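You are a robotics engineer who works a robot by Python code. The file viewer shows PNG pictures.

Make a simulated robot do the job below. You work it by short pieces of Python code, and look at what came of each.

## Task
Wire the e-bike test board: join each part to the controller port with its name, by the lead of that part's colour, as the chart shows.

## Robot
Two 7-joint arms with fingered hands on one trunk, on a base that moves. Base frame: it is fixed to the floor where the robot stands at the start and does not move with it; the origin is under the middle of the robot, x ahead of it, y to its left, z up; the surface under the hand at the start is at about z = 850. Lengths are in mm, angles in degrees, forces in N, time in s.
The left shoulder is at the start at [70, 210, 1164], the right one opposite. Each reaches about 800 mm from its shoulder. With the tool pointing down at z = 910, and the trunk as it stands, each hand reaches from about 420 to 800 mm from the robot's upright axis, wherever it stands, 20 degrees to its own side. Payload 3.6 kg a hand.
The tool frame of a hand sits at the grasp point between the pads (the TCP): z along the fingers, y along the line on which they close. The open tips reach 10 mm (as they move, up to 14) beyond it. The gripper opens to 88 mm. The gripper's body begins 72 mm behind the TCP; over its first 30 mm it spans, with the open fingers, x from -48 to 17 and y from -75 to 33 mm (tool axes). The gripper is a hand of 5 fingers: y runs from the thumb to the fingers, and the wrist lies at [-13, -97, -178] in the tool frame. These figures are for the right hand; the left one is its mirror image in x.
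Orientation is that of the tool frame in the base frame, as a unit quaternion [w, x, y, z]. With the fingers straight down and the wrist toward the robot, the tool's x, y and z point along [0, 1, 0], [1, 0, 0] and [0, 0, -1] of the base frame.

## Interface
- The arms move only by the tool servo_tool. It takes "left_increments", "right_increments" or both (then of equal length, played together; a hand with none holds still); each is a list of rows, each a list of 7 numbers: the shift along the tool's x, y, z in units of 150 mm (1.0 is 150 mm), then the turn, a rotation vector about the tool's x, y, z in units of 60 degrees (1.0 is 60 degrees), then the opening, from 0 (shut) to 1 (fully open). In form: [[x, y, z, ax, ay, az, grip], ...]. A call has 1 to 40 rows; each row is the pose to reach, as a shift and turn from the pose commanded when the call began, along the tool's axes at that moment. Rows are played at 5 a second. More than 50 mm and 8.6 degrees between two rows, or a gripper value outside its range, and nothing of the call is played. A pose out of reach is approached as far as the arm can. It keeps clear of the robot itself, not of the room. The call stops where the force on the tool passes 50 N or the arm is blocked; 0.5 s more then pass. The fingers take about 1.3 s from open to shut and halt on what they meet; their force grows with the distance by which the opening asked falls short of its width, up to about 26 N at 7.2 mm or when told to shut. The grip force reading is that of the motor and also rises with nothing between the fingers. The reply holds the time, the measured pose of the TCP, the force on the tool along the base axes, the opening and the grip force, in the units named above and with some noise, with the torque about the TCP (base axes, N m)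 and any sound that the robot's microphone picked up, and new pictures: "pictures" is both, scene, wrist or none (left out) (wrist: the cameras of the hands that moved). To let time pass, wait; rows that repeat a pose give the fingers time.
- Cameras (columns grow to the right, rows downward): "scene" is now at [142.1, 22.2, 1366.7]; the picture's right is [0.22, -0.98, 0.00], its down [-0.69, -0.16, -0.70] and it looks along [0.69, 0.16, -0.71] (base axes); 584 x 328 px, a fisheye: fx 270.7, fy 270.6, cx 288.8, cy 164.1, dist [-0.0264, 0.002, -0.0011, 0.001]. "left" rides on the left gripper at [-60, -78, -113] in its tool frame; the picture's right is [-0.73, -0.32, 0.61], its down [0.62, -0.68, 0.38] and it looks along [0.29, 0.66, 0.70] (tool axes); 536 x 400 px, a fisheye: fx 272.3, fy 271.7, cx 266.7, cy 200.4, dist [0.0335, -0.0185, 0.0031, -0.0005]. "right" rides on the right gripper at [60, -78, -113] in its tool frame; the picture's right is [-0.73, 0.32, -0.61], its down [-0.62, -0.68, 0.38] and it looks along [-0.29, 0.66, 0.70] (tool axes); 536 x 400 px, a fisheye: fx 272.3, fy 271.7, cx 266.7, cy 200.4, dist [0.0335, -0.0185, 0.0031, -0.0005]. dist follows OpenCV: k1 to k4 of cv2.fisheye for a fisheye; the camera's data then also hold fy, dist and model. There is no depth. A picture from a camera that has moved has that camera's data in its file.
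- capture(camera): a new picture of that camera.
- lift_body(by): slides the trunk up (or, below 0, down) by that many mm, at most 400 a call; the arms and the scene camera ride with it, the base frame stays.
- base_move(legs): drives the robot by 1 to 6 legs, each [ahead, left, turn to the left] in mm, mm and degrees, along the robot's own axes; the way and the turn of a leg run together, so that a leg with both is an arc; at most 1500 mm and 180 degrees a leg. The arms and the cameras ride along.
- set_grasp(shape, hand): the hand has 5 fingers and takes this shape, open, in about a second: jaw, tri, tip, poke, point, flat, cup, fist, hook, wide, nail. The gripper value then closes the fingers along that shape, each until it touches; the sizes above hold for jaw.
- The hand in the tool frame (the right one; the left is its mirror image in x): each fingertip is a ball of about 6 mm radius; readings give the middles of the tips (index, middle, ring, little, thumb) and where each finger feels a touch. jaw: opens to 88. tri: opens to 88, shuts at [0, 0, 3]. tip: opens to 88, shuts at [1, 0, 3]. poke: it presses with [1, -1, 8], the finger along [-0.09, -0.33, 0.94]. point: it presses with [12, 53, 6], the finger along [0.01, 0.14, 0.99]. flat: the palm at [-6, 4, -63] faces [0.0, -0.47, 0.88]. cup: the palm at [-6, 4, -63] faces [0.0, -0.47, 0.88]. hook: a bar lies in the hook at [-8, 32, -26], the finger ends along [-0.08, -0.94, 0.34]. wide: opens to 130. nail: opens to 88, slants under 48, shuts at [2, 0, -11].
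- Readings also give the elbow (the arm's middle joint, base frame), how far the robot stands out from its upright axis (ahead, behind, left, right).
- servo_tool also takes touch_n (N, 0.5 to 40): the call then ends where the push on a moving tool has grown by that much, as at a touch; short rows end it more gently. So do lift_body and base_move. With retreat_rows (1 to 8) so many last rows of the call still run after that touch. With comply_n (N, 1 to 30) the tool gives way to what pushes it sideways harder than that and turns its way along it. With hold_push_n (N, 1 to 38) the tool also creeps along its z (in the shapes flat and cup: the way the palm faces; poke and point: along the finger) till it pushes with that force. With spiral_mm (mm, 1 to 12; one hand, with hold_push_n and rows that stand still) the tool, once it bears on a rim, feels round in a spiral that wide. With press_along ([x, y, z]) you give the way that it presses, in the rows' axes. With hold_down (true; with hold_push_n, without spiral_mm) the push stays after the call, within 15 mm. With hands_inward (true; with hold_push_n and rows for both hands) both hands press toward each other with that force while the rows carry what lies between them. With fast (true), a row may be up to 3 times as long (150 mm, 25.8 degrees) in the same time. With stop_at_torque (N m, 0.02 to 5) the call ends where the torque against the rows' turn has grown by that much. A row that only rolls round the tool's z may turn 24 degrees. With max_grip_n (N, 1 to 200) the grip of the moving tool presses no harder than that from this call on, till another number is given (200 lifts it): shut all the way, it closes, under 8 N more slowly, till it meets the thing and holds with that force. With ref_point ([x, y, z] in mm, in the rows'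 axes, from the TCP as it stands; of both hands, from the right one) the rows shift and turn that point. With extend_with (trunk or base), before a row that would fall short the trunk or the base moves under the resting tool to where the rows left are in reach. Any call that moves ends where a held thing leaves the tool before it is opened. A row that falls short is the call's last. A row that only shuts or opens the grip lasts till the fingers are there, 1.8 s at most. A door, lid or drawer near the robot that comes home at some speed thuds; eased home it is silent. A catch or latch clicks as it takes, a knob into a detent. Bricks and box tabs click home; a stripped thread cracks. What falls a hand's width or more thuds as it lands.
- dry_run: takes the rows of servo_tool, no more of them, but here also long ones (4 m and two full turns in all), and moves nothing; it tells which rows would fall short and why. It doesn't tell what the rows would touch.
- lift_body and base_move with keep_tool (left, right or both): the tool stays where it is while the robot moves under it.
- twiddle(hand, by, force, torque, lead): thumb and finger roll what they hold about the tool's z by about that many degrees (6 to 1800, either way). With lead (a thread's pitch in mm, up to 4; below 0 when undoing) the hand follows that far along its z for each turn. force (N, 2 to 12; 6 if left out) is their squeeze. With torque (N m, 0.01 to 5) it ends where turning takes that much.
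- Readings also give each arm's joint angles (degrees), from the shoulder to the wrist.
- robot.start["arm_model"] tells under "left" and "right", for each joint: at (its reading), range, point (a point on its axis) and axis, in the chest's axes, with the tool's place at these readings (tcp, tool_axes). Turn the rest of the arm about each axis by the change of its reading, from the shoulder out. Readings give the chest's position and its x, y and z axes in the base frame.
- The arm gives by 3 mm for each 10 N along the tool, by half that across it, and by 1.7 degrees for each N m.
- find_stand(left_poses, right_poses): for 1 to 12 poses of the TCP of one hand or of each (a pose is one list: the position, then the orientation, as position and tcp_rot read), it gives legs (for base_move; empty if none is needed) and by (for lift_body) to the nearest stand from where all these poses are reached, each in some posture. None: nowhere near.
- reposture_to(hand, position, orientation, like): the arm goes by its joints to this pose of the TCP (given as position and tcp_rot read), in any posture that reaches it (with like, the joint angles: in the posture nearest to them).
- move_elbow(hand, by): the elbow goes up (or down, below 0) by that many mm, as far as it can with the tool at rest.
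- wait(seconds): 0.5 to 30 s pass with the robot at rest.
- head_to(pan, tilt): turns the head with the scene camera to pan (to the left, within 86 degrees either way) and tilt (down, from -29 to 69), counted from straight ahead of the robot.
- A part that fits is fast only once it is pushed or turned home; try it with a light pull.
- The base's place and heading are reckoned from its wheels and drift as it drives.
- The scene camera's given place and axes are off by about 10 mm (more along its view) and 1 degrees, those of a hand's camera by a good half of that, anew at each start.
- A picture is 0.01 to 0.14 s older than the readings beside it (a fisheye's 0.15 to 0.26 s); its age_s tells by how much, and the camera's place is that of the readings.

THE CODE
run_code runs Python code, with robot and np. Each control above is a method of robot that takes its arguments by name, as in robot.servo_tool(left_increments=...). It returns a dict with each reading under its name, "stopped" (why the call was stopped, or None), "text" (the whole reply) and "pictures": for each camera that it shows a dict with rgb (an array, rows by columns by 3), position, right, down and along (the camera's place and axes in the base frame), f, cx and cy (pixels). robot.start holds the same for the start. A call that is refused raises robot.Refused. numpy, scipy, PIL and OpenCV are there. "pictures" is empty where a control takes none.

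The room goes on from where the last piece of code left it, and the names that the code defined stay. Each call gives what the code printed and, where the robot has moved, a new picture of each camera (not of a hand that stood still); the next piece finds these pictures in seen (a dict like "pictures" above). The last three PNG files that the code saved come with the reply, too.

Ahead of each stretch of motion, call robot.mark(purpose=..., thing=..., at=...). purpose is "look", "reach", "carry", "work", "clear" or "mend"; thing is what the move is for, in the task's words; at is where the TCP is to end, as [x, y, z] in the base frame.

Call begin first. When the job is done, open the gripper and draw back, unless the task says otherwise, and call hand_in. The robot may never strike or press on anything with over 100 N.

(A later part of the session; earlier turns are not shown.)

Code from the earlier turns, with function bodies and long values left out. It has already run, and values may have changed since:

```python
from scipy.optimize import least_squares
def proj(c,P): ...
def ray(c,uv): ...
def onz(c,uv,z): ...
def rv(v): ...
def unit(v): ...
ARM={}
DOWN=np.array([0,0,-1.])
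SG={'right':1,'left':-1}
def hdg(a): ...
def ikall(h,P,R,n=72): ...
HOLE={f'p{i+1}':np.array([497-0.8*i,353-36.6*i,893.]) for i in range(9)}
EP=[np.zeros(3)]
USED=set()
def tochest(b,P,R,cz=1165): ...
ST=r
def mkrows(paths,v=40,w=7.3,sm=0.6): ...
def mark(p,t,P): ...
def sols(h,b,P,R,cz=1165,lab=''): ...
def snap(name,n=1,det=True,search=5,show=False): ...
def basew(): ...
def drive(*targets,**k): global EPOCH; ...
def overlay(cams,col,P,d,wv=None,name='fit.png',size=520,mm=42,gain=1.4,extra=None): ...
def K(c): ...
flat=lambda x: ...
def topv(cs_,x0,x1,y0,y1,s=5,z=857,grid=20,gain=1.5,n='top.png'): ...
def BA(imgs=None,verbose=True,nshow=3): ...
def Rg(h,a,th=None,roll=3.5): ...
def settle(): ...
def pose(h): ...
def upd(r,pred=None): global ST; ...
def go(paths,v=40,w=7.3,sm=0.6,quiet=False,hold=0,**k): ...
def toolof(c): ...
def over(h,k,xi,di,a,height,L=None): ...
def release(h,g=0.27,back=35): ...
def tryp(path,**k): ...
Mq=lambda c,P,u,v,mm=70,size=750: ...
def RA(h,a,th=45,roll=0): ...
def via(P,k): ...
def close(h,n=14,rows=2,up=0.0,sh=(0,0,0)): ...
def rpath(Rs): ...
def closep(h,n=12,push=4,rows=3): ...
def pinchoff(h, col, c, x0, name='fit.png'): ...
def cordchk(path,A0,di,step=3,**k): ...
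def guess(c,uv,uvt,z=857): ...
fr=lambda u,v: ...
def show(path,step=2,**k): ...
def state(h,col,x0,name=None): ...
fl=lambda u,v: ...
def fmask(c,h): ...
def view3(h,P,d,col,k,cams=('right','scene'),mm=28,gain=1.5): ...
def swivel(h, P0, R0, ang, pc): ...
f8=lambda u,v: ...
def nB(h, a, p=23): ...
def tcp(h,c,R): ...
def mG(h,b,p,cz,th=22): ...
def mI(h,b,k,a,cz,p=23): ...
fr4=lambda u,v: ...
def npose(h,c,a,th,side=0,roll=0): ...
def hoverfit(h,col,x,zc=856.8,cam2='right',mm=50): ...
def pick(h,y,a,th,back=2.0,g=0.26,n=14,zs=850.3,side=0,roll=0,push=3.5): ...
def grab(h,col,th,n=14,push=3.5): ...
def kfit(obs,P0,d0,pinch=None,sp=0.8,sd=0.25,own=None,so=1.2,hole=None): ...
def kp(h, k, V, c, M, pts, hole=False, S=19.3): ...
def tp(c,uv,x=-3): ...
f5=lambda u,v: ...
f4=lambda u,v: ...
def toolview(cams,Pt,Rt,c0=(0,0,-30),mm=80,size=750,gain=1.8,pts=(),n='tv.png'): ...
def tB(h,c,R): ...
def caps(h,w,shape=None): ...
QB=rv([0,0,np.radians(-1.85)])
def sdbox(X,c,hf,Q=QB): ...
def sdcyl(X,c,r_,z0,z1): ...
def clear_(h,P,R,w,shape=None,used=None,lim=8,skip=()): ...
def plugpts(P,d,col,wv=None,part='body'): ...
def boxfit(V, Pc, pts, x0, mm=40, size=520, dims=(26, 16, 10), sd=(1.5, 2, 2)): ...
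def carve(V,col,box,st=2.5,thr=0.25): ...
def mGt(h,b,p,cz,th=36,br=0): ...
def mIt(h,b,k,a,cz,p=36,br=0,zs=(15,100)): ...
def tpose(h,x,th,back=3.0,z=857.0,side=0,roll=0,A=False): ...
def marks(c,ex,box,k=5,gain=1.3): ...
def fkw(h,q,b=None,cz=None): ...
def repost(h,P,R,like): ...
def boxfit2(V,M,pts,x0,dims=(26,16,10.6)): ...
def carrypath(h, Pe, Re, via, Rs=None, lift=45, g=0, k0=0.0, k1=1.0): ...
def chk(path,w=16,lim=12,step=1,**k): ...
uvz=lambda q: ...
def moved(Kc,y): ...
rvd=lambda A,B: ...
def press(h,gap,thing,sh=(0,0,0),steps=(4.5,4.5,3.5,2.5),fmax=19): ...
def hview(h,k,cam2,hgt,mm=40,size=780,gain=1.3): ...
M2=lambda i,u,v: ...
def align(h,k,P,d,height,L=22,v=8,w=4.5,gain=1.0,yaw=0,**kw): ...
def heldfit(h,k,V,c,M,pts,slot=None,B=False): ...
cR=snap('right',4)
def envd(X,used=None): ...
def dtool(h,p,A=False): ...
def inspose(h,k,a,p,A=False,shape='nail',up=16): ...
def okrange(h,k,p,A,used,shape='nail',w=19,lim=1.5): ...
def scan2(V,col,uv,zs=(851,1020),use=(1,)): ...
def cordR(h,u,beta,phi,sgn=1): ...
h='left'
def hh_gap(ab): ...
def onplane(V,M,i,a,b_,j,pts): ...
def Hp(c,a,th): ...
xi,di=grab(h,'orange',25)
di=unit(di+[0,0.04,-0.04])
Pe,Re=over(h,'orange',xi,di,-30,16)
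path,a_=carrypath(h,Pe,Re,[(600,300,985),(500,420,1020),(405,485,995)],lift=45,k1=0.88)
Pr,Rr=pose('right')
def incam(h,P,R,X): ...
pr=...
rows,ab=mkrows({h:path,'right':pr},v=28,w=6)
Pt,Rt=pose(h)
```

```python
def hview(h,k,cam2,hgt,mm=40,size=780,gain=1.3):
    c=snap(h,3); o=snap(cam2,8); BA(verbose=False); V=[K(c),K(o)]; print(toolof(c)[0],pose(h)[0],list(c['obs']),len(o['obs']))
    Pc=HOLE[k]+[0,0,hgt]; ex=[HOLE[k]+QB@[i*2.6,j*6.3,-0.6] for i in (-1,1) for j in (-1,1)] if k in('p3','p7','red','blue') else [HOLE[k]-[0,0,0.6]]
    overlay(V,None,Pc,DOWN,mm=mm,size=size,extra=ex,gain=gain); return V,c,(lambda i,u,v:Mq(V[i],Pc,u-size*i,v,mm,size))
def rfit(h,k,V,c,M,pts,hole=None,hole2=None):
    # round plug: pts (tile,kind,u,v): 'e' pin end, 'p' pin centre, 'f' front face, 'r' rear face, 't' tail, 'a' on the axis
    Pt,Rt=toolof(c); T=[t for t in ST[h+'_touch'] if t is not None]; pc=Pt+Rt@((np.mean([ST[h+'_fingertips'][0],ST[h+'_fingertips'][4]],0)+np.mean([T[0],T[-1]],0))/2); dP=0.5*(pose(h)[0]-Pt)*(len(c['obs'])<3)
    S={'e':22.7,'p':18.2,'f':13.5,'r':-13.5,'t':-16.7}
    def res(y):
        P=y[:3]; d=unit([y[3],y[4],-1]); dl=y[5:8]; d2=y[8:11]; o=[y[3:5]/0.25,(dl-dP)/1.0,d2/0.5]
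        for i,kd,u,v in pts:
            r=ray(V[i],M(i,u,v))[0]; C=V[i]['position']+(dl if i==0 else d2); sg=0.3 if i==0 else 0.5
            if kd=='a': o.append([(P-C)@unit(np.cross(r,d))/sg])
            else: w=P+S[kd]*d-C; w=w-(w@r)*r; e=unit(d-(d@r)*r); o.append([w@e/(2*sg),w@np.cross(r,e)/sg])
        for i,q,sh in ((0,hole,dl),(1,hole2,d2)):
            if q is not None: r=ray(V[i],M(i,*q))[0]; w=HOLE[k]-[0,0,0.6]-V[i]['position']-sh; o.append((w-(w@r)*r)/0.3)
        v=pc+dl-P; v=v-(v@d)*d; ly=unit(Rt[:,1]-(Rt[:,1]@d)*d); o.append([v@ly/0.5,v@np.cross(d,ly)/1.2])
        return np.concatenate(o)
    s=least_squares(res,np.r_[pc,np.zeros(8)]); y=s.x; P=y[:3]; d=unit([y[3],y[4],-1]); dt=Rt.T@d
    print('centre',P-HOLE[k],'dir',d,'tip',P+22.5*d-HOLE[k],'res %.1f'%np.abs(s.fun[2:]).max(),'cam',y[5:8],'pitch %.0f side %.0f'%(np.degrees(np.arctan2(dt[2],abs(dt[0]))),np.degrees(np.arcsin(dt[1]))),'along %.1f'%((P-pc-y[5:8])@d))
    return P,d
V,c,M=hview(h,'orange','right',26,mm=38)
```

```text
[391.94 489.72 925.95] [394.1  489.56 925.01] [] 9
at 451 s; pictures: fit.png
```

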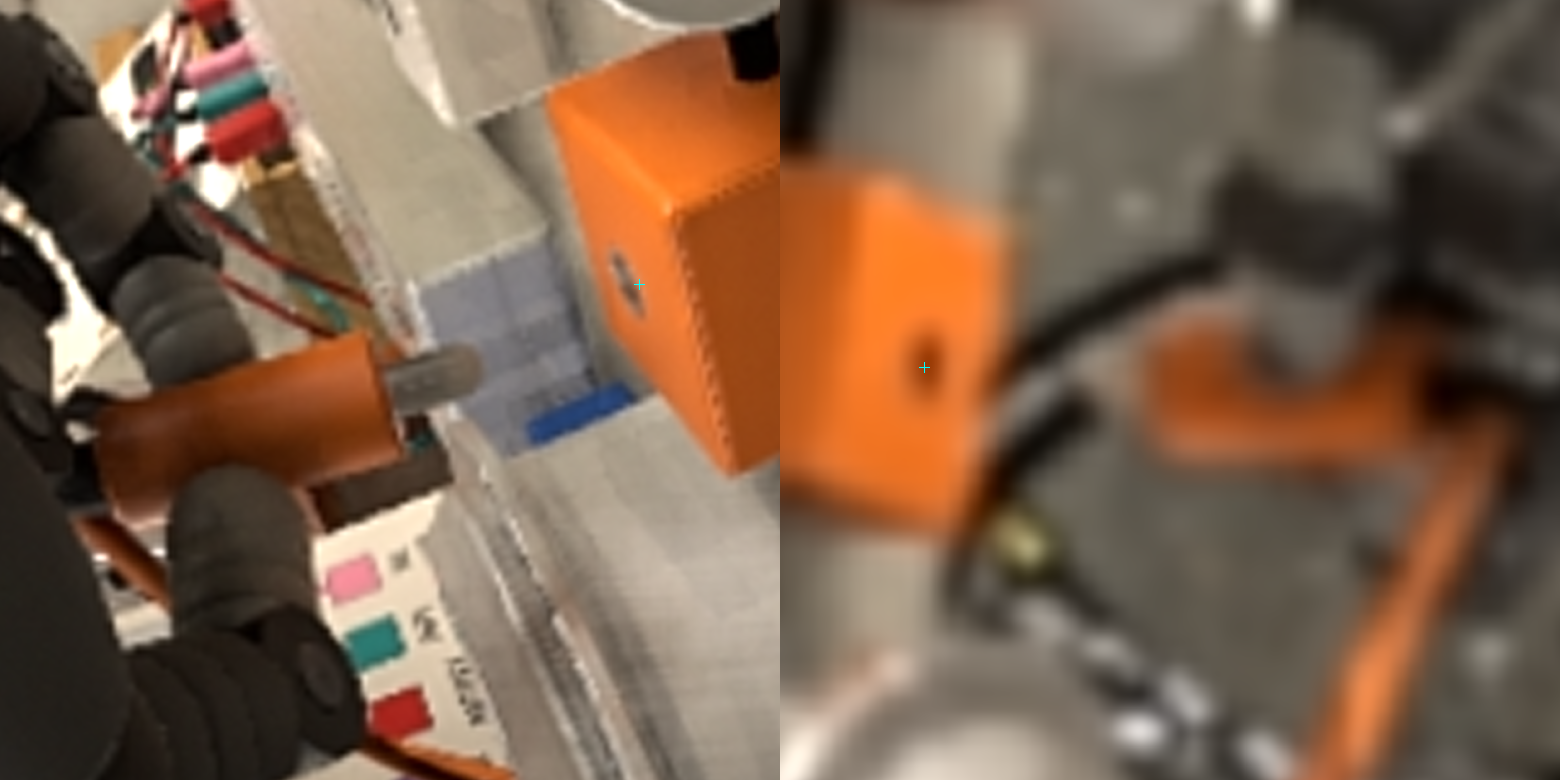

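```python
P,d=rfit(h,'orange',V,c,M,[(0,'e',486,365),(0,'f',383,397),(0,'r',115,468),(1,'f',1150,394),(1,'r',1428,392)],hole=(627,283),hole2=(926,364))
overlay(V,'orange',P,d,mm=26,size=520)
```

```text
centre [-0.77  0.24 38.42] dir [ 0.11  0.04 -0.99] tip [ 1.62  1.04 16.06] res 1.3 cam [ 1.11 -0.55 -1.3 ] pitch 28 side -8 along 3.2
at 451 s; pictures: fit.png
```

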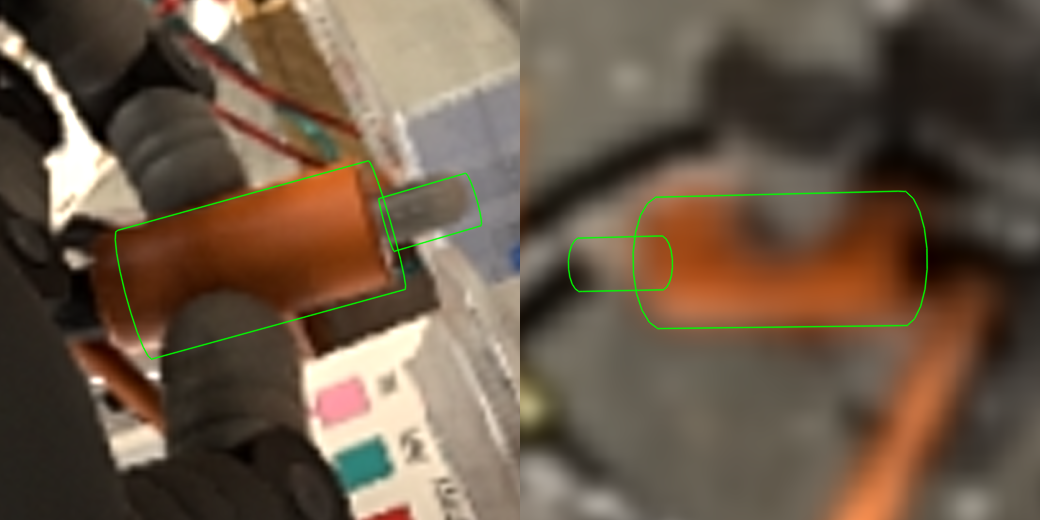

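```python
P,d=align(h,'orange',P,d,3,L=22.5); settle()
V,c,M=hview(h,'orange','right',18,mm=28)
```

```text
None F [0.3, 0.1, 0.4] gf 14.5
[393.37 489.99 912.95] [394.4  489.25 911.99] [] 9
at 453 s; pictures: scene, left, fit.png
```

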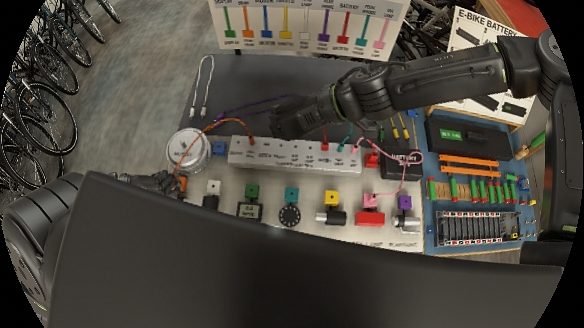

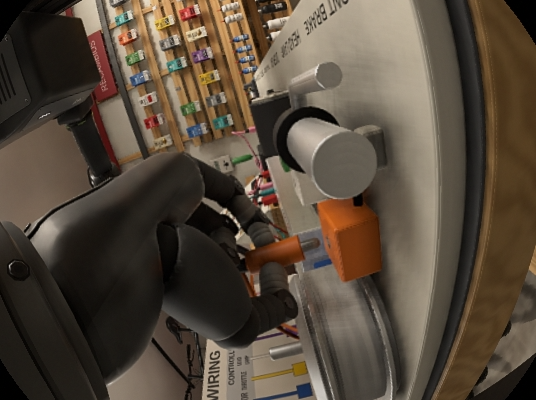

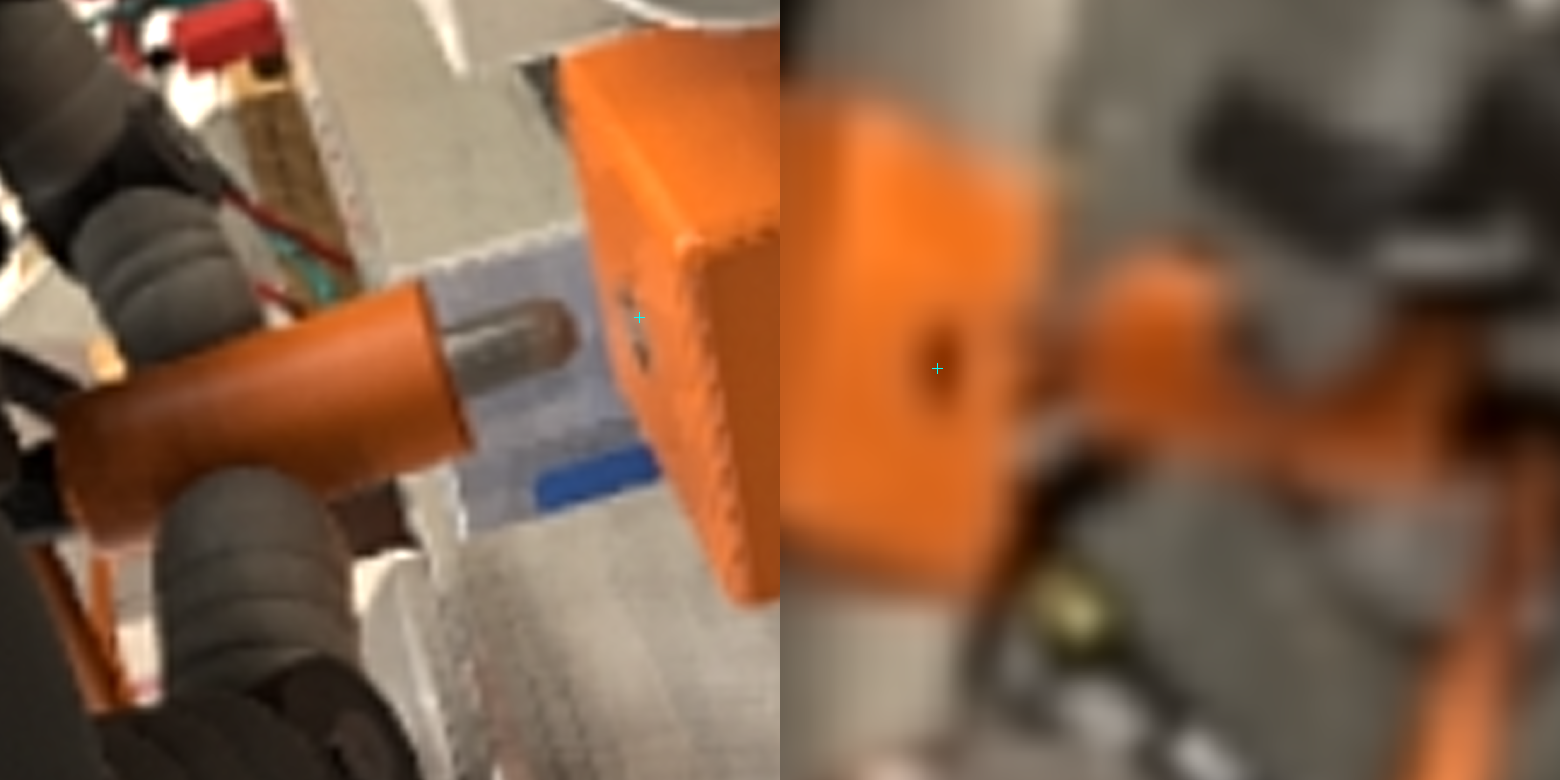

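```python
P,d=rfit(h,'orange',V,c,M,[(0,'e',580,326),(0,'f',447,363),(0,'r',80,470),(1,'f',1085,356),(1,'a',1420,395)],hole=(634,326),hole2=(940,364))
```

```text
centre [-1.25  0.07 26.05] dir [-0.   -0.01 -1.  ] tip [-1.34 -0.23  3.55] res 1.4 cam [ 0.07 -1.13 -0.75] pitch 28 side -7 along 3.5
at 453 s; pictures: none, as the robot has not moved
```

```python
sn=press(h,3.5,'orange plug into the front brake socket',sh=(1.2,0.2,0))
V,c,M=view3(h,HOLE['orange']+[0,0,13],DOWN,'orange','orange',cams=('right',),mm=35)
```

```text
step 0 [396.  488.9 904.5] F [ 0.  -0.6  2.8] gf 13.2 w 6.6  
  step 1 [394.5 488.9 901. ] F [ 0.2 -0.1  8.7] gf 14.5 w 6.7  
  step 2 [395.6 488.3 900.4] F [ 0.5 -1.1 11.9] gf 14.0 w 6.9  
  step 3 [394.4 489.1 895.1] F [ 0.2 -0.4  8.5] gf 14.0 w 7.0 SNAP 
   w 6.9 gf 13.8 tips [-3.1, 8.0, -11.8] [-0.5, -10.8, -11.9] touch [[-2.8, 4.6, -10.9], None, None, None, [-1.6, -8.2, -12.4]]
holes [0, 8]
at 458 s; pictures: scene, left, fit.png
```

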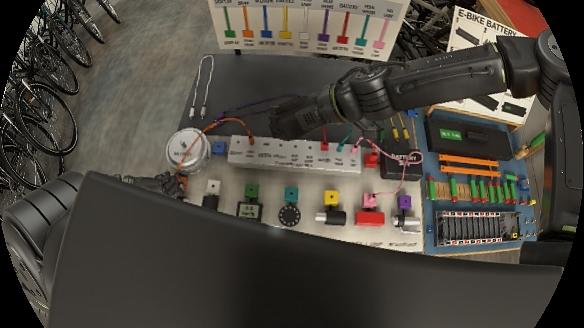

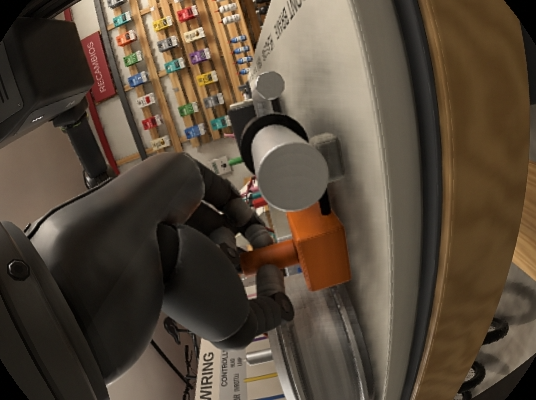

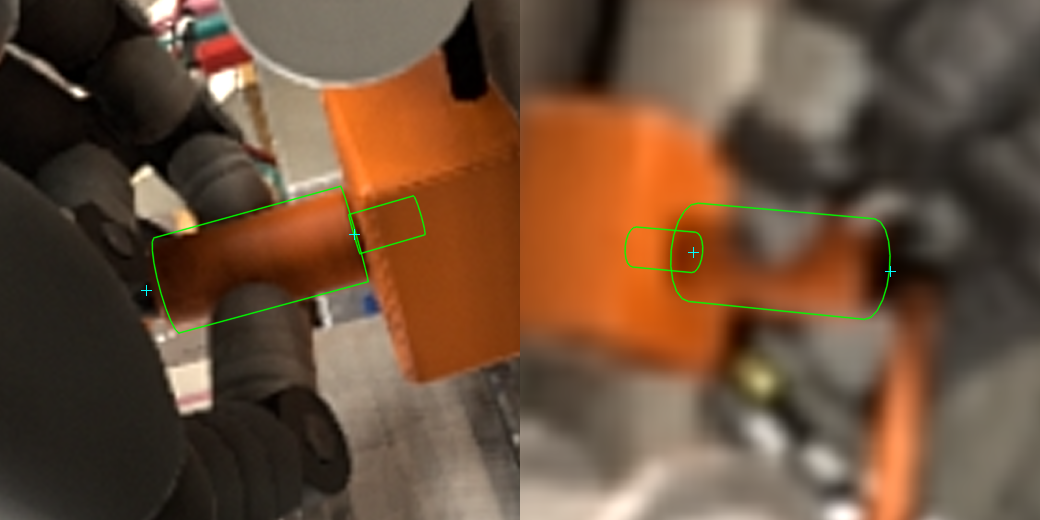

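```python
USED.add('orange')
cS=snap('scene',8); cR=snap('right',8); BA(verbose=False); V=[K(cR),K(cS)]
Pc_=np.array([560,420,890.]); overlay(V,None,Pc_,DOWN,mm=150,size=780,gain=1.7); M=lambda i,u,v:Mq(V[i],Pc_,u-780*i,v,150,780)
topv([cS,cR],540,660,380,540,s=4.5,grid=20,n='b.png',gain=2.0)
```

```text
at 458 s; pictures: fit.png, b.png
```

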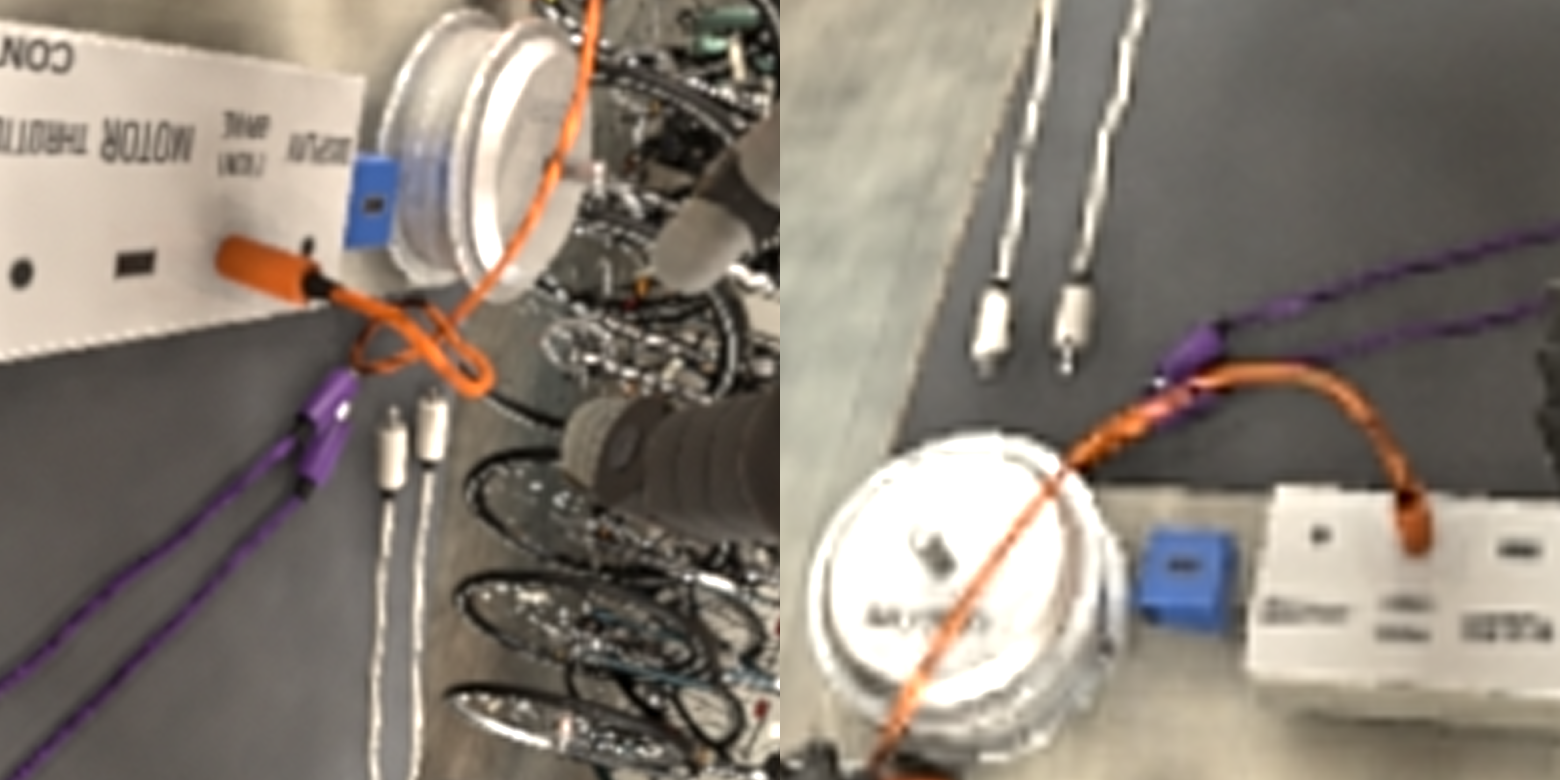

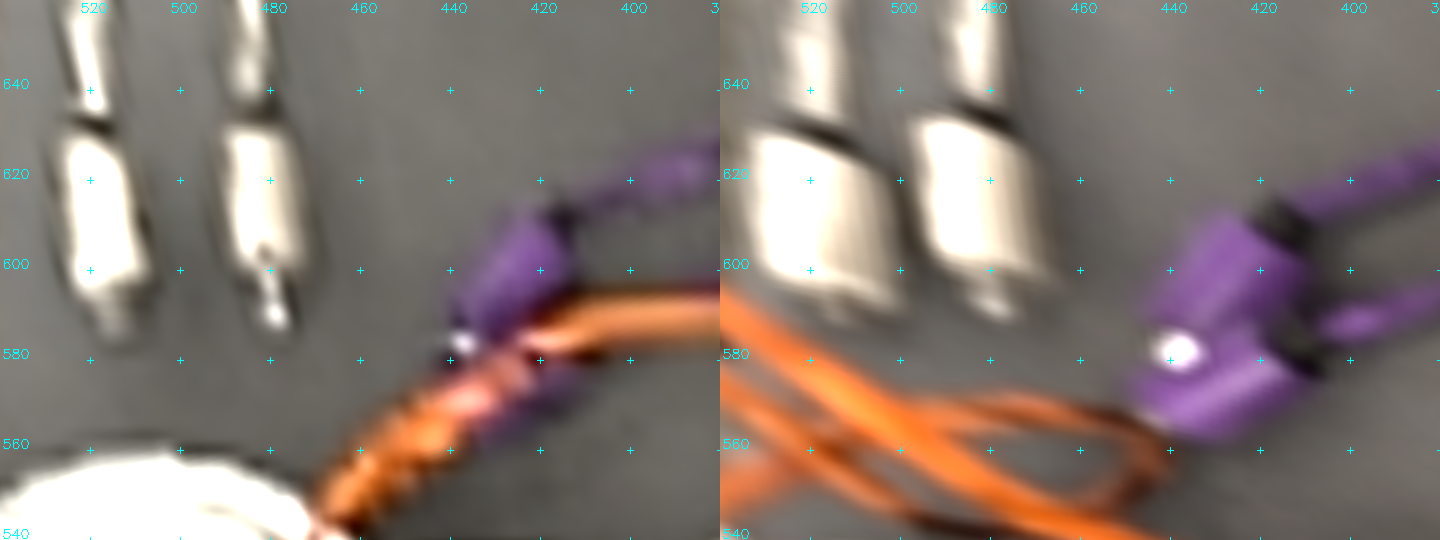

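```python
print({k:v for k,v in ST.items() if 'stand' in k or 'out' in k or 'ahead' in k})
def gp(h,p,th,A=False):
    R=RA(h,p[2],th,0) if A else Rg(h,p[2],th,0); return tcp(h,[p[0],p[1],857],R),R
def mgx(h,b,P,R,cz,low=False):
    Pc,Rc=tochest(b,P,R,cz); o=ikall(h,Pc,Rc,n=36)
    if o is None: return -99
    W=Pc+Rc@ARM[h]['wt']
    if W[0]<170 and abs(W[1])<290: return -97
    Q,m,E=o; ok=(E[:,2]>Pc[2]+110)&(E[:,1]*-SG[h]>190)&((Q[:,0]>20)|low)
    return m[ok].max() if ok.any() else -98
def search(items,xs,ys,as_,czs,top=6):
    out=[]
    for x in xs:
        for y in ys:
            for a in as_:
                for cz in czs:
                    m=[]
                    for hh,P,R in items:
                        m.append(mgx(hh,(x,y,a),P,R,cz,True))
                        if m[-1]<-20: break
                    out.append((round(min(m)),(x,y,a),cz,np.round(m).astype(int).tolist()))
    out.sort(key=lambda t:-t[0]); [print('  ',o) for o in out[:top]]; return out
XS=(0,60,120,180); YS=(100,200,300,380); AS=(-40,-25,-10,10,30); CZ=(1170,1240,1320)
print('left B Pb 148 + p6'); _=search([('left',*gp('left',(598,427,148),25)),('left',*inspose('left','p6',-80,22))],XS,YS,AS,CZ)
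print('left B Pb 170 + p6'); _=search([('left',*gp('left',(598,427,170),25)),('left',*inspose('left','p6',-80,22))],XS,YS,AS,CZ)
print('left A Pb + p6'); _=search([('left',*gp('left',(598,427,148),45,True)),('left',*inspose('left','p6',-118,45,True))],XS,YS,AS,CZ)
print('right B Pb + p6'); _=search([('right',*gp('right',(598,427,148),25)),('right',*inspose('right','p6',-35,22))],XS,YS,AS,CZ)
print('left B white + p5'); _=search([('left',*gp('left',(616,482,186),25)),('left',*inspose('left','p5',-80,22))],XS,YS,AS,CZ)
```

```text
{'stands out': [441.0, 267.0, 539.0, 342.0]}
left B Pb 148 + p6
   (29, (180, 380, -40), 1320, [29, 41])
   (28, (180, 300, -40), 1320, [28, 34])
   (25, (180, 380, -40), 1240, [26, 25])
   (23, (180, 380, -25), 1320, [23, 51])
   (22, (180, 200, -40), 1320, [22, 32])
   (22, (180, 300, -25), 1320, [22, 42])
left B Pb 170 + p6
   (41, (180, 380, -40), 1320, [43, 41])
   (34, (180, 300, -40), 1320, [38, 34])
   (33, (180, 380, -25), 1320, [33, 51])
   (32, (120, 380, -40), 1320, [32, 49])
   (31, (180, 300, -25), 1320, [31, 42])
   (31, (180, 380, -25), 1240, [31, 36])
left A Pb + p6
   (30, (0, 100, -40), 1240, [31, 30])
   (29, (0, 100, -40), 1320, [29, 43])
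   (25, (0, 200, -40), 1240, [25, 26])
   (25, (60, 100, -40), 1320, [27, 25])
   (24, (0, 100, -25), 1240, [24, 34])
   (24, (0, 200, -40), 1320, [24, 39])
right B Pb + p6
   (28, (60, 200, 30), 1320, [41, 28])
   (27, (0, 300, 30), 1320, [35, 27])
   (27, (0, 380, 30), 1320, [44, 27])
   (27, (60, 380, 10), 1320, [39, 27])
   (24, (60, 300, 10), 1320, [24, 29])
   (22, (120, 100, 30), 1320, [30, 22])
left B white + p5
   (40, (180, 380, -25), 1320, [40, 46])
   (37, (120, 380, -40), 1320, [37, 46])
   (37, (180, 380, -40), 1320, [48, 37])
   (33, (180, 300, -40), 1320, [38, 33])
   (33, (180, 300, -25), 1320, [33, 40])
   (33, (180, 380, -10), 1320, [33, 46])
at 458 s; pictures: none, as the robot has not moved
```

```python
U6=USED|{'p6'}
for p in (21,25,28): print(p,'p6',okrange('right','p6',p,False,USED,lim=1),'p5',okrange('right','p5',p,False,U6,lim=1),'white',okrange('right','white',p,False,U6,lim=1),okrange('left','white',p,False,U6,lim=1))
it=[('right',*gp('right',(598,427,148),25)),('right',*inspose('right','p6',-35,24)),('right',*gp('right',(574,427,122),25))]
iw=[('right',*gp('right',(616,482,186),25)),('right',*inspose('right','p5',-52,24)),('right',*inspose('right','white',-10,24))]
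XS=(20,60,100,140); YS=(140,200,260,320); AS=(15,30,45,55); CZ=(1250,1320,1380)
print('purple'); _=search(it+[('right',*inspose('right','purple',50,24))],XS,YS,AS,CZ)
print('white'); _=search(iw,XS,YS,AS,CZ)
print('all'); _=search(it+iw,XS,YS,AS,CZ)
b=basew(); cz=ST['chest position'][2]
print('left now',[mgx('left',b,*gp('left',p,25),cz) for p in ((616,482,186),(613,517,186),(598,427,148),(598,427,175))],mgx('left',b,*inspose('left','p5',-80,24),cz),[mgx('left',b,*inspose('left','white',a,24),cz,True) for a in (-5,10)])
```

```text
21 p6 [(-160, -140), (-90, -90), (-75, -65), (-35, -35)] p5 [(-165, -140), (-90, -90), (-60, -50), (-20, -20)] white [(-25, 15), (140, 145)] [(-15, 20), (130, 135)]
25 p6 [(-160, -140), (-90, -35)] p5 [(-165, -140), (-90, -20)] white [(-30, 15), (145, 150)] [(-15, 25), (130, 135)]
28 p6 [(-160, -140), (-95, -25)] p5 [(-165, -140), (-95, -20)] white [(-30, 25), (145, 150)] [(-20, 25), (130, 135)]
purple
   (21, (100, 200, 15), 1320, [25, 30, 33, 21])
   (19, (100, 140, 30), 1320, [38, 26, 42, 19])
   (15, (60, 140, 30), 1320, [20, 24, 41, 15])
   (12, (100, 200, 30), 1380, [35, 29, 47, 12])
   (11, (100, 140, 45), 1380, [43, 23, 53, 11])
   (10, (60, 140, 45), 1380, [28, 25, 53, 10])
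white
   (10, (60, 200, 55), 1320, [10, 11, 25])
   (10, (100, 200, 45), 1320, [13, 10, 17])
   (3, (100, 200, 55), 1320, [37, 3, 18])
   (-6, (100, 140, 55), 1320, [7, -6, 5])
   (-12, (140, 140, 55), 1320, [34, -12, 0])
   (-21, (20, 200, 55), 1250, [15, -21])
all
   (-21, (100, 200, 15), 1250, [33, -21])
   (-27, (20, 260, 55), 1250, [56, 6, 38, 24, -10, -27])
   (-27, (60, 140, 30), 1250, [42, -27])
   (-27, (60, 140, 45), 1250, [56, -27])
   (-27, (100, 200, 30), 1250, [54, -27])
   (-35, (100, 140, 30), 1250, [46, -35])
left now [-99, -99, -99, -99] 25.43524484858733 [np.float64(26.687122557961544), -97]
at 458 s; pictures: none, as the robot has not moved
```

```python
bA=(172,208,-36)
for cz_ in (1260,1320):
    for lab,(P,R) in (('Pb',gp('left',(602,424,148),25)),('Wa',gp('left',(618,465,186),25)),('p6',inspose('left','p6',-80,24)),('p5',inspose('left','p5',-80,24))): sols('left',bA,P,R,cz_,lab+' %d'%cz_)
P0,R0=pose(h); Pa=P0+[0,0,3]-R0[:,2]*24
path={h:[(Pa,R0,0.27),(Pa+[5,-3,50],R0,0.27),(Pa+[35,-5,125],swivel(h,P0,R0,12,np.zeros(3))[1],0.27)]}
chk(path,w=23,step=2,v=34)
```

```text
Pb 1260 | m 15 q [  74   84 -126   88  -45   65   78] E [115 512 -30] | m 15 q [  74   84 -126   88  135  -65 -102] E [115 512 -30]
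Wa 1260 | m 27 q [-25  95 -41  83  -8  53  70] E [ 91 516  -2] | m 11 q [-53  66  22  83 124 -70 -80] E [ -9 493 -90]
p6 1260 | m 21 q [-27  63 -18 123 -54  41   4] E [  26  479 -141] | m 11 q [ -33   34    5  123  101  -70 -160] E [ -44  381 -229]
p5 1260 | m 21 q [-41  60  -3 122 -53  48   1] E [ -11  475 -133] | m 11 q [-31  77 -24 122 151 -36 161] E [ 51 505 -81]
Pb 1320 | m 20 q [  62   74 -124   77  -35   60   68] E [155 497 -64] | m 19 q [  62   74 -124   77  145  -60 -112] E [155 497 -64]
Wa 1320 | m 26 q [  41   82 -111   71   -6   54   66] E [105 509 -58] | m 19 q [-32  72 -14  71 140 -61 -94] E [ 40 499 -98]
p6 1320 | m 33 q [-23  54 -23 111 -57  46  -1] E [  19  452 -183] | m 11 q [ -3  67 -53 111 148 -35 160] E [  79  483 -140]
p5 1320 | m 33 q [-29  60 -21 111 -47  46 -11] E [  14  470 -153] | m 12 q [-20  67 -35 111 145 -41 160] E [  44  486 -132]
[388 493 901] m 9 chart 999 [(4.7, 'plug_orange', 'mid2'), (10.5, 'Sorange', 'th1')]
[381 498 946] m 7 chart 999 []
[ 403  496 1013] m 28 chart 999 []
[ 412  495 1034] m 26 chart 999 []
8 rows every row is in reach
at 458 s; pictures: scene
```

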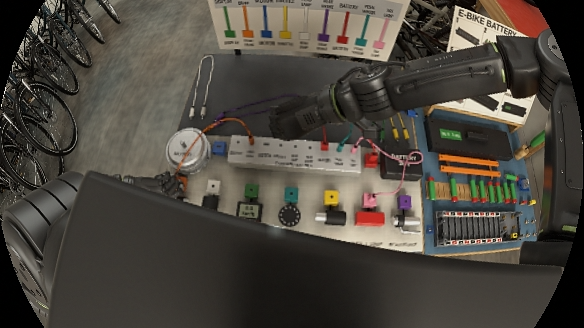

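```python
r=release(h,g=0.26,back=24)
P0,R0=pose(h); Pa=P0-R0[:,2]*24
r=go({h:[(Pa,R0,0.27),(Pa+[5,-3,50],R0,0.27),(Pa+[35,-5,135],swivel(h,P0,R0,12,np.zeros(3))[1],0.27)]},v=34)
mark('reach','purple lead, first plug',gp('left',(602,424,148),25)[0])
r=drive(bA); r=upd(robot.head_to(pan=40,tilt=66))
cS=snap('scene',6,search=9); cR=snap('right',4,search=9); cL=snap('left',4,search=9); print([len(c['obs']) for c in (cS,cR,cL)]); BA(); print(basew(),EP[-1])
```

```text
w 24.2 gf 0.1 tips [-1.5, 18.6, -11.1] [-1.4, -17.8, -12.0] touch [None, [4.9, 1.9, -21.7], None, None, None]
   F [-0.6, 2.0, 1.2] None
t 462.4 stopped: None | base [73.5, 200.3, -10.6] chest z 1320.7
  >> left joints allow a turn about the tool's z of [80.0, -120.0]
  left [ 411.22  495.23 1042.26] F [0.2, -0.6, -0.8] w 24.2 gf 0.1 q [-60  45  46 120 -53  70  35]
t 464.3 stopped: None | base [173.1, 204.6, -36.4] chest z 1320.5
  left [ 602.03  325.8  1043.5 ] F [0.1, -0.7, -0.2] w 24.2 gf 0.2 q [-60  45  46 120 -53  70  35]
  right [ 539.91   67.51 1045.3 ] F [0.1, -0.3, -0.4] w 24.5 gf 0.0 q [ 102   16 -130  113   23    4    2]
[1, 5, 6]
left [-6.18 -6.84  5.06 -0.33  0.39  0.05] sd [0.11 0.11 0.14 0.02 0.02 0.02]
right [-4.15  5.92  2.49 -0.12 -0.25  0.04] sd [0.13 0.14 0.17 0.02 0.02 0.02]
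EP [2.65 3.51 0.16] [0.52 0.5  0.08] p1 [497.04 350.86 896.66] p9 [487.92  62.62 896.7 ] [0.35 0.35 0.11] row z 884.8
right 8 rms 0.06 max 0.12 jit [ 0.04 -0.08  0.31  0.06  0.1  -0.01]
right 5 rms 0.13 max 0.30 jit [ 0.16 -0.23 -0.15  0.18  0.    0.05]
left 6 rms 0.08 max 0.18 jit [-0.08  0.31 -0.01 -0.03  0.04  0.06]
[175.74 207.45 -36.14] [2.65 3.51 0.16]
at 466 s; pictures: scene, right, left
```

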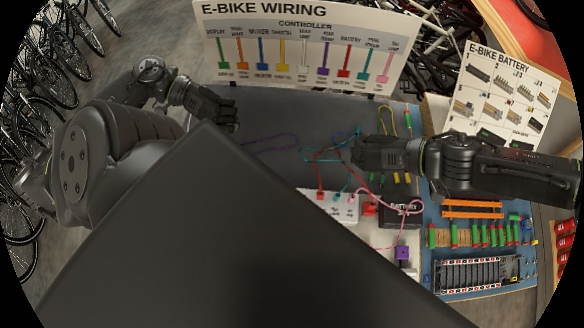

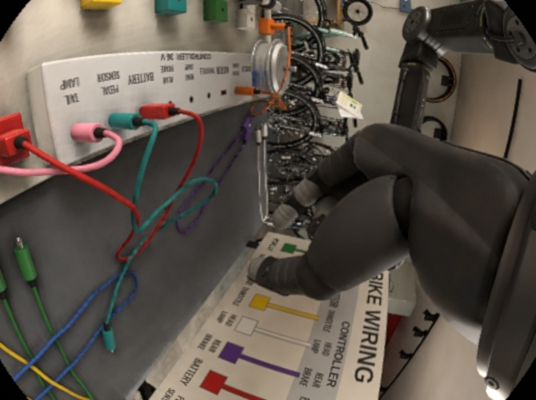

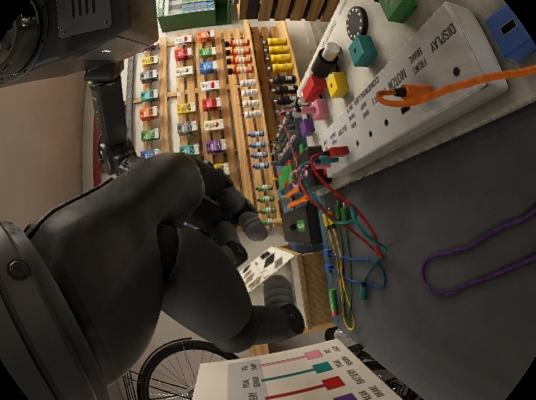

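```python
x=np.array([598,427,856.8,148.]); Pg,Rg_=npose(h,np.r_[x[:2],857]-5*hdg(x[3]),x[3],25)
P0,R0=pose(h); F,a_=rpath([R0,Rg_]); print(a_)
path={h:[(np.array([615,385,1010]),F(0.62),0.26),(Pg+[6,-2,100],Rg_,0.26),(Pg+[0,0,48],Rg_,0.26)]}
if chk(path,w=23,step=3,v=32):
    r=go(path,v=32); settle(); c=snap(h,2); o=snap('right',4); BA(verbose=False)
    overlay([K(c)],'purple',*flat(x),mm=70,size=900,gain=2.0); M=lambda u,v:Mq(K(c),x[:3],u,v,70,900)
```

```text
76.68151669999493
[ 605  332 1041] m 25 chart 194 []
[ 610  358 1025] m 27 chart 166 []
[ 614  386 1007] m 26 chart 129 []
[608 414 960] m 11 chart 95 []
[600 424 896] m 16 chart 88 []
[599 424 894] m 16 chart 88 []
15 rows left hand would fall short: row 14, 15 (row 14: joint 1 at its end (1 is at the shoulder); short by 17.0 mm and 0.0 degrees; another posture of the arm reaches the last pose; with extend_with the robo
at 466 s; pictures: scene
```

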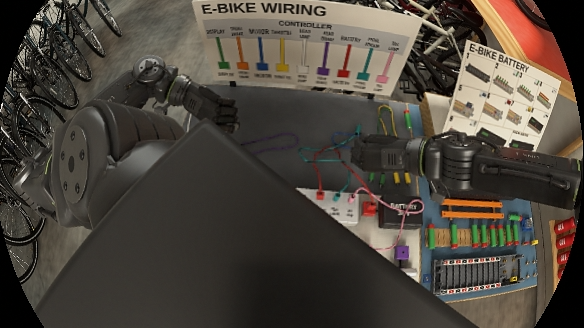

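```python
b=basew(); cz=ST['chest position'][2]
def bestq(h,P,R,br=1,b=None,cz=None,near=None):
    b=basew() if b is None else b; cz=cz or ST['chest position'][2]; Pc,Rc=tochest(b,P,R,cz); Q,m,E=ikall(h,Pc,Rc)
    ok=(E[:,2]>Pc[2]+110)&(E[:,1]*-SG[h]>190)&(Q[:,0]>20)&(Q[:,5]*br>0); k=np.where(ok)[0]; i=k[m[k].argmax()]; return Q[i],m[i]
def swing(h,q1,n=7):
    q0=np.array(ST[h+'_joint angles'])
    for k in np.linspace(0,1,n):
        P,R,E=fkw(h,q0+(np.array(q1)-q0)*k); X,r_,N=caps(h,30); X=P+X@R.T; print(np.round(P),'E',np.round(E),np.round(X.min(0)),np.round(X.max(0)))
Ph=Pg+[8,-10,150]; q1,m=bestq(h,Ph,Rg_); print(np.round(q1),m); swing(h,q1)
for by in (100,200): pass
```

```text
[109.  24. 138. 100.  44.  71.  14.] 9.048948146818248
[ 602.  326. 1044.] E [ 359.  622. 1201.] [ 553.  318. 1046.] [ 625.  496. 1154.]
[ 702.  328. 1275.] E [ 406.  576. 1132.] [ 639.  318. 1196.] [ 721.  527. 1311.]
[ 641.  444. 1465.] E [ 475.  513. 1097.] [ 578.  427. 1328.] [ 683.  595. 1465.]
[ 494.  602. 1478.] E [ 552.  441. 1107.] [ 463.  568. 1303.] [ 613.  655. 1468.]
[ 397.  687. 1304.] E [ 619.  372. 1165.] [ 383.  628. 1211.] [ 575.  702. 1304.]
[ 443.  618. 1080.] E [ 658.  321. 1265.] [ 433.  556. 1052.] [ 636.  638. 1187.]
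[607. 414. 996.] E [ 653.  300. 1390.] [ 593.  364. 1007.] [ 733.  489. 1152.]
at 466 s; pictures: none, as the robot has not moved
```

```python
def fam(h,P,R,br=1,n=36,mmin=-3):
    Pc,Rc=tochest(basew(),P,R,ST['chest position'][2]); Q,m,E=ikall(h,Pc,Rc,n=n)
    for i in np.where((m>mmin)&(Q[:,5]*br>0)&(E[:,1]*-SG[h]>150))[0]: print('   ',np.round(Q[i]).astype(int),'m',round(m[i]),'E',np.round(E[i]).astype(int))
for lab,P,R in (('now',*pose(h)),('+100',Pg+[6,-2,100],Rg_),('grasp',Pg,Rg_)): print(lab); fam(h,P,R)
```

```text
now
    [ 108  127 -132  119  -43   61   26] m 15 E [-86 466 -71]
    [  97  122 -128  119  -34   56   18] m 19 E [-72 481 -34]
    [  83  117 -121  119  -24   51    9] m 25 E [-51 493   1]
    [  65  113 -110  119  -12   49   -2] m 25 E [-24 501  33]
    [ 43 112 -95 119   0  48 -14] m 25 E [  7 504  62]
    [ 20 112 -79 119  13  49 -26] m 25 E [ 42 504  85]
    [  0 114 -66 119  25  52 -37] m 25 E [ 80 499 104]
    [-17 119 -56 119  35  56 -46] m 25 E [119 489 117]
    [-30 124 -51 119  44  62 -54] m 19 E [159 476 123]
    [-41 129 -47 119  51  68 -61] m 13 E [198 460 123]
    [-50 135 -46 119  58  75 -66] m 6 E [235 440 116]
    [-58 141 -46 119  63  83 -70] m -2 E [269 418 103]
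    [ 134  145 -134  119  -63   83   43] m -2 E [ -90  403 -180]
    [ 126  139 -134  119  -57   75   39] m 6 E [ -95  426 -145]
    [ 118  133 -134  119  -51   68   33] m 13 E [ -94  447 -108]
    [163  61 124 119  35  56 -46] m 7 E [119 489 117]
    [150  56 129 119  44  62 -54] m 18 E [159 476 123]
    [139  51 133 119  51  68 -61] m 13 E [198 460 123]
    [130  45 134 119  58  75 -66] m 6 E [235 440 116]
    [122  39 134 119  63  83 -70] m -2 E [269 418 103]
    [-46  35  46 119 -63  83  43] m -2 E [ -90  403 -180]
    [-54  41  46 119 -57  75  39] m 6 E [ -95  426 -145]
    [-62  47  46 119 -51  68  33] m 4 E [ -94  447 -108]
+100
    [-36  93 -11  94 -46  69  81] m 12 E [ 98 515  -5]
    [-46 100  -8  94 -37  64  75] m 17 E [125 511  16]
    [-51 108 -10  94 -27  60  68] m 15 E [153 503  34]
    [-55 115 -14  94 -16  57  60] m 11 E [183 491  48]
    [-59 121 -17  94  -4  56  51] m 7 E [213 475  56]
    [-63 128 -21  94   7  56  42] m 3 E [242 456  60]
    [-67 135 -25  94  19  57  33] m -1 E [269 435  58]
    [-41  79   8  94 -62  81  90] m 0 E [ 54 511 -58]
    [-50  86  10  94 -54  74  86] m 7 E [ 75 515 -31]
    [104  33 147  94  39  65  18] m 0 E [316 388  39]
    [ 99  27 142  94  48  70  12] m 5 E [333 363  22]
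    [ 94  21 137  94  56  76   8] m 5 E [347 339   1]
    [ 89  16 132  94  64  82   4] m -1 E [356 316 -23]
grasp
    [-12  66 -22  78 -72  80  83] m 1 E [  67  485 -136]
    [ -3  71 -38  78 -64  74  81] m 7 E [  85  494 -115]
    [ 13  75 -62  78 -55  69  78] m 12 E [105 499 -96]
    [ 38  77 -94  78 -46  64  73] m 17 E [128 501 -78]
    [  62   75 -124   78  -35   60   68] m 21 E [152 498 -63]
    [  76   70 -146   78  -24   57   61] m 1 E [177 492 -51]
    [ 76  24 147  78  64  74  10] m 0 E [328 348 -88]
    [ 72  19 140  78  72  80   8] m 1 E [ 332  326 -107]
at 466 s; pictures: none, as the robot has not moved
```

```python
for a in (148,155,162):
    for th in (25,20):
        Pg_,R_=npose(h,np.r_[x[:2],857]-5*hdg(x[3]),a,th); F,_=rpath([R0,R_])
        for nm,pt in (('a',[(np.array([615,385,1010]),F(0.62),0.26),(Pg_+[6,-2,100],R_,0.26),(Pg_,R_,0.26)]),('b',[(np.array([640,340,960]),F(0.5),0.26),(Pg_+[25,-40,55],F(0.9),0.26),(Pg_+[0,0,30],R_,0.26),(Pg_,R_,0.26)])):
            print(a,th,nm,end=' '); tryp({h:pt},v=32)
for cz_ in (1340,1370,1400): sols(h,b,Pg,Rg_,cz_,str(cz_)); sols(h,b,Pg+[0,0,60],Rg_,cz_,' +60')
```

```text
148 25 a 17 rows left hand would fall short: row 14, 15, 16, 17 (row 14: joint 1 at its end (1 is at the shoulder); short by 22.0 mm and 0.0 degrees; another posture of the arm reaches the last pose; with extend_with 
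148 25 b 15 rows every row is in reach
148 20 a 16 rows every row is in reach
148 20 b 14 rows every row is in reach
155 25 a 17 rows every row is in reach
155 25 b 15 rows every row is in reach
155 20 a 16 rows every row is in reach
155 20 b 15 rows every row is in reach
162 25 a 17 rows every row is in reach
162 25 b 15 rows every row is in reach
162 20 a 16 rows every row is in reach
162 20 b 15 rows every row is in reach
1340 | m 22 q [  58   71 -124   73  -32   59   64] E [163 491 -78] | m 20 q [  50   72 -112   73  143  -61 -113] E [151 493 -84]
 +60 | m 18 q [  70   82 -125   86  -42   63   74] E [126 509 -38] | m 18 q [  70   82 -125   86  138  -63 -106] E [126 509 -38]
1370 | m 21 q [  49   66 -119   65  -29   60   61] E [ 171  479 -106] | m 18 q [  43   67 -109   65  145  -61 -116] E [ 161  480 -111]
 +60 | m 19 q [  58   77 -117   80  -40   61   71] E [140 502 -60] | m 19 q [  58   77 -117   80  140  -61 -109] E [140 502 -60]
1400 | m 20 q [  46   59 -121   55  -22   61   55] E [ 186  460 -134] | m 16 q [  38   61 -105   55  147  -63 -120] E [ 168  464 -141]
 +60 | m 22 q [  58   71 -124   73  -32   59   64] E [163 491 -78] | m 20 q [  50   72 -112   73  143  -61 -113] E [151 493 -84]
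at 466 s; pictures: scene
```

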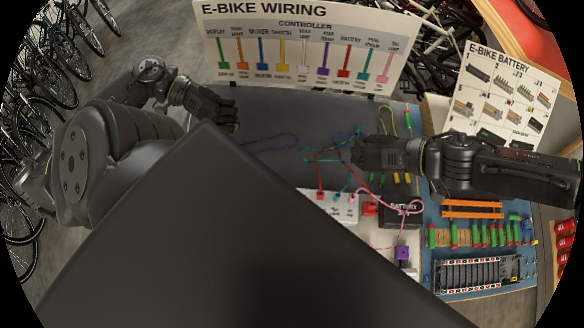

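```python
Pg,Rg_=npose(h,np.r_[x[:2],857]-5*hdg(x[3]),152,24); F,_=rpath([R0,Rg_])
path={h:[(np.array([640,340,965]),F(0.5),0.26),(Pg+[25,-38,62],F(0.9),0.26),(Pg+[2,-2,36],Rg_,0.26)]}
if chk(path,w=23,step=3,v=32):
    r=go(path,v=32); settle(); c=snap(h,2); o=snap('right',4); BA(verbose=False)
    overlay([K(c)],'purple',*flat(x),mm=60,size=900,gain=2.0); M=lambda u,v:Mq(K(c),x[:3],u,v,60,900)
```

```text
[ 607  328 1035] m 25 chart 191 []
[628 335 991] m 32 chart 148 []
[635 354 948] m 23 chart 108 []
[621 390 906] m 19 chart 85 []
[602 422 882] m 18 chart 90 []
14 rows every row is in reach
t 468.9 stopped: None | base [173.1, 204.7, -36.3] chest z 1321.8
  >> left joints allow a turn about the tool's z of [10.0, -130.0]
  left [601.49 421.24 881.99] F [-0.1, 0.4, -0.4] w 24.2 gf 0.1 q [-19  77 -22  86 -60  72  85]
at 469 s; pictures: scene, left, fit.png
```

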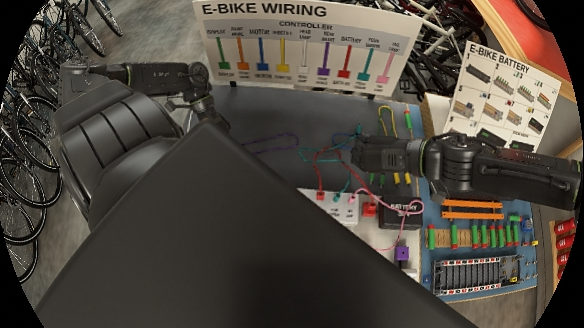

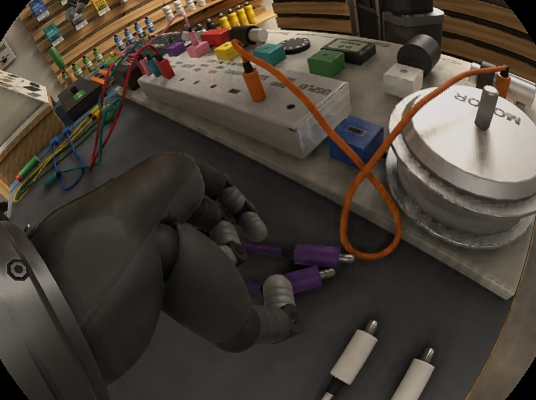

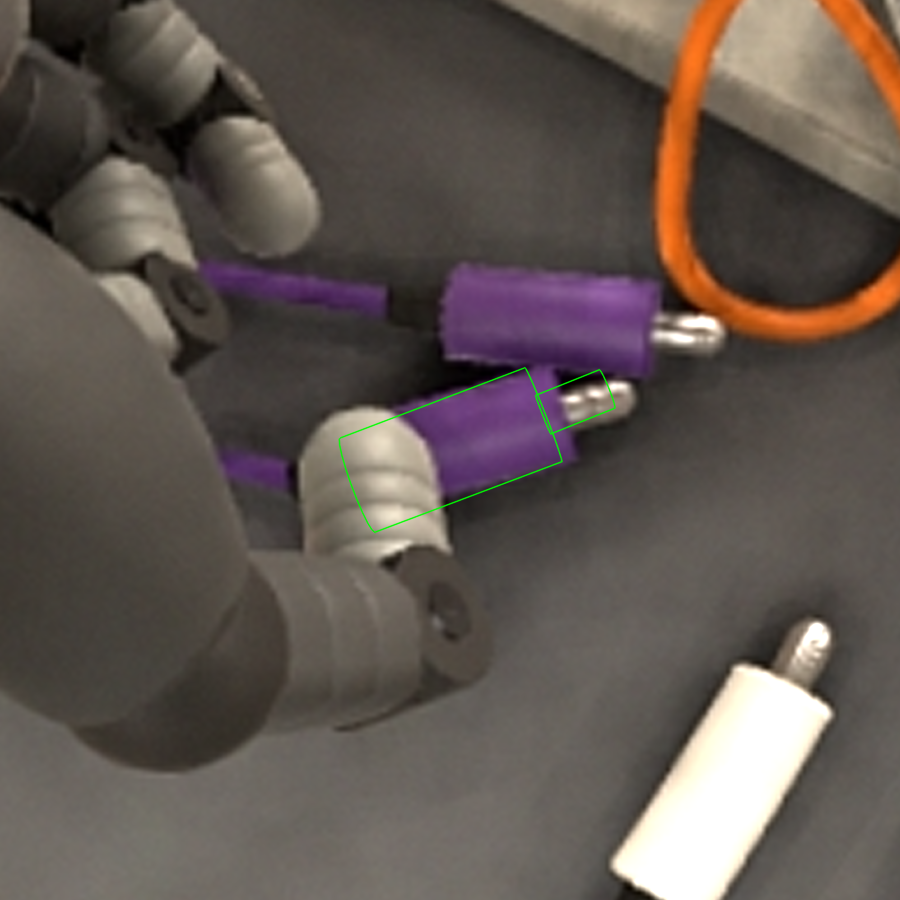

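```python
Kc=K(c)
def kfitflat(Kc,pts,z=856.9):
    # pts: (distance along the axis from the centre, px); the plug lies on the mat
    X=np.array([onz(Kc,q,z)[0] for s,q in pts]); S=np.array([s for s,q in pts]); A_=np.c_[np.ones(len(S)),S]; co=np.linalg.lstsq(A_,X[:,:2],rcond=None)[0]
    d=unit(co[1]); cen=(X[:,:2]-np.outer(S,d)).mean(0); return np.array([cen[0],cen[1],856.8,np.degrees(np.arctan2(d[1],d[0]))%360]),np.linalg.norm(co[1])
xb,s1=kfitflat(Kc,[(22.7,M(635,396)),(13.5,M(565,412)),(-19.5,M(295,480))]); xa,s2=kfitflat(Kc,[(22.7,M(725,335)),(13.5,M(655,328)),(-13.5,M(450,313)),(-20,M(388,302))]); print(xb,s1,xa,s2)
def landing(c,x,a,th,back,side,w=22,col='purple',mm=55,name='fit.png'):
    Pg,R=npose(h,np.r_[x[:2],857]-back*hdg(x[3]),a,th,side); X,r_,N=caps(h,w); X=Pg+X@R.T; ex=[]
    for n in ('idx1','th1'):
        k=np.where(N==n)[0]
        for i in (k[0],k[-1]): ex+=[np.r_[X[i,:2],857]+r_[i]*hdg(t) for t in range(0,360,30)]
    overlay([K(c)],col,*flat(x),mm=mm,size=800,gain=2.0,extra=ex,name=name); return Pg,R
Pg,Rg_=landing(c,xb,xb[3]+4,24,6.5,-2.5)
```

```text
[596.63 426.97 856.8  140.49] 1.1002082849888037 [575.68 426.   856.8  117.84] 1.0835273218322863
at 469 s; pictures: fit.png
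```

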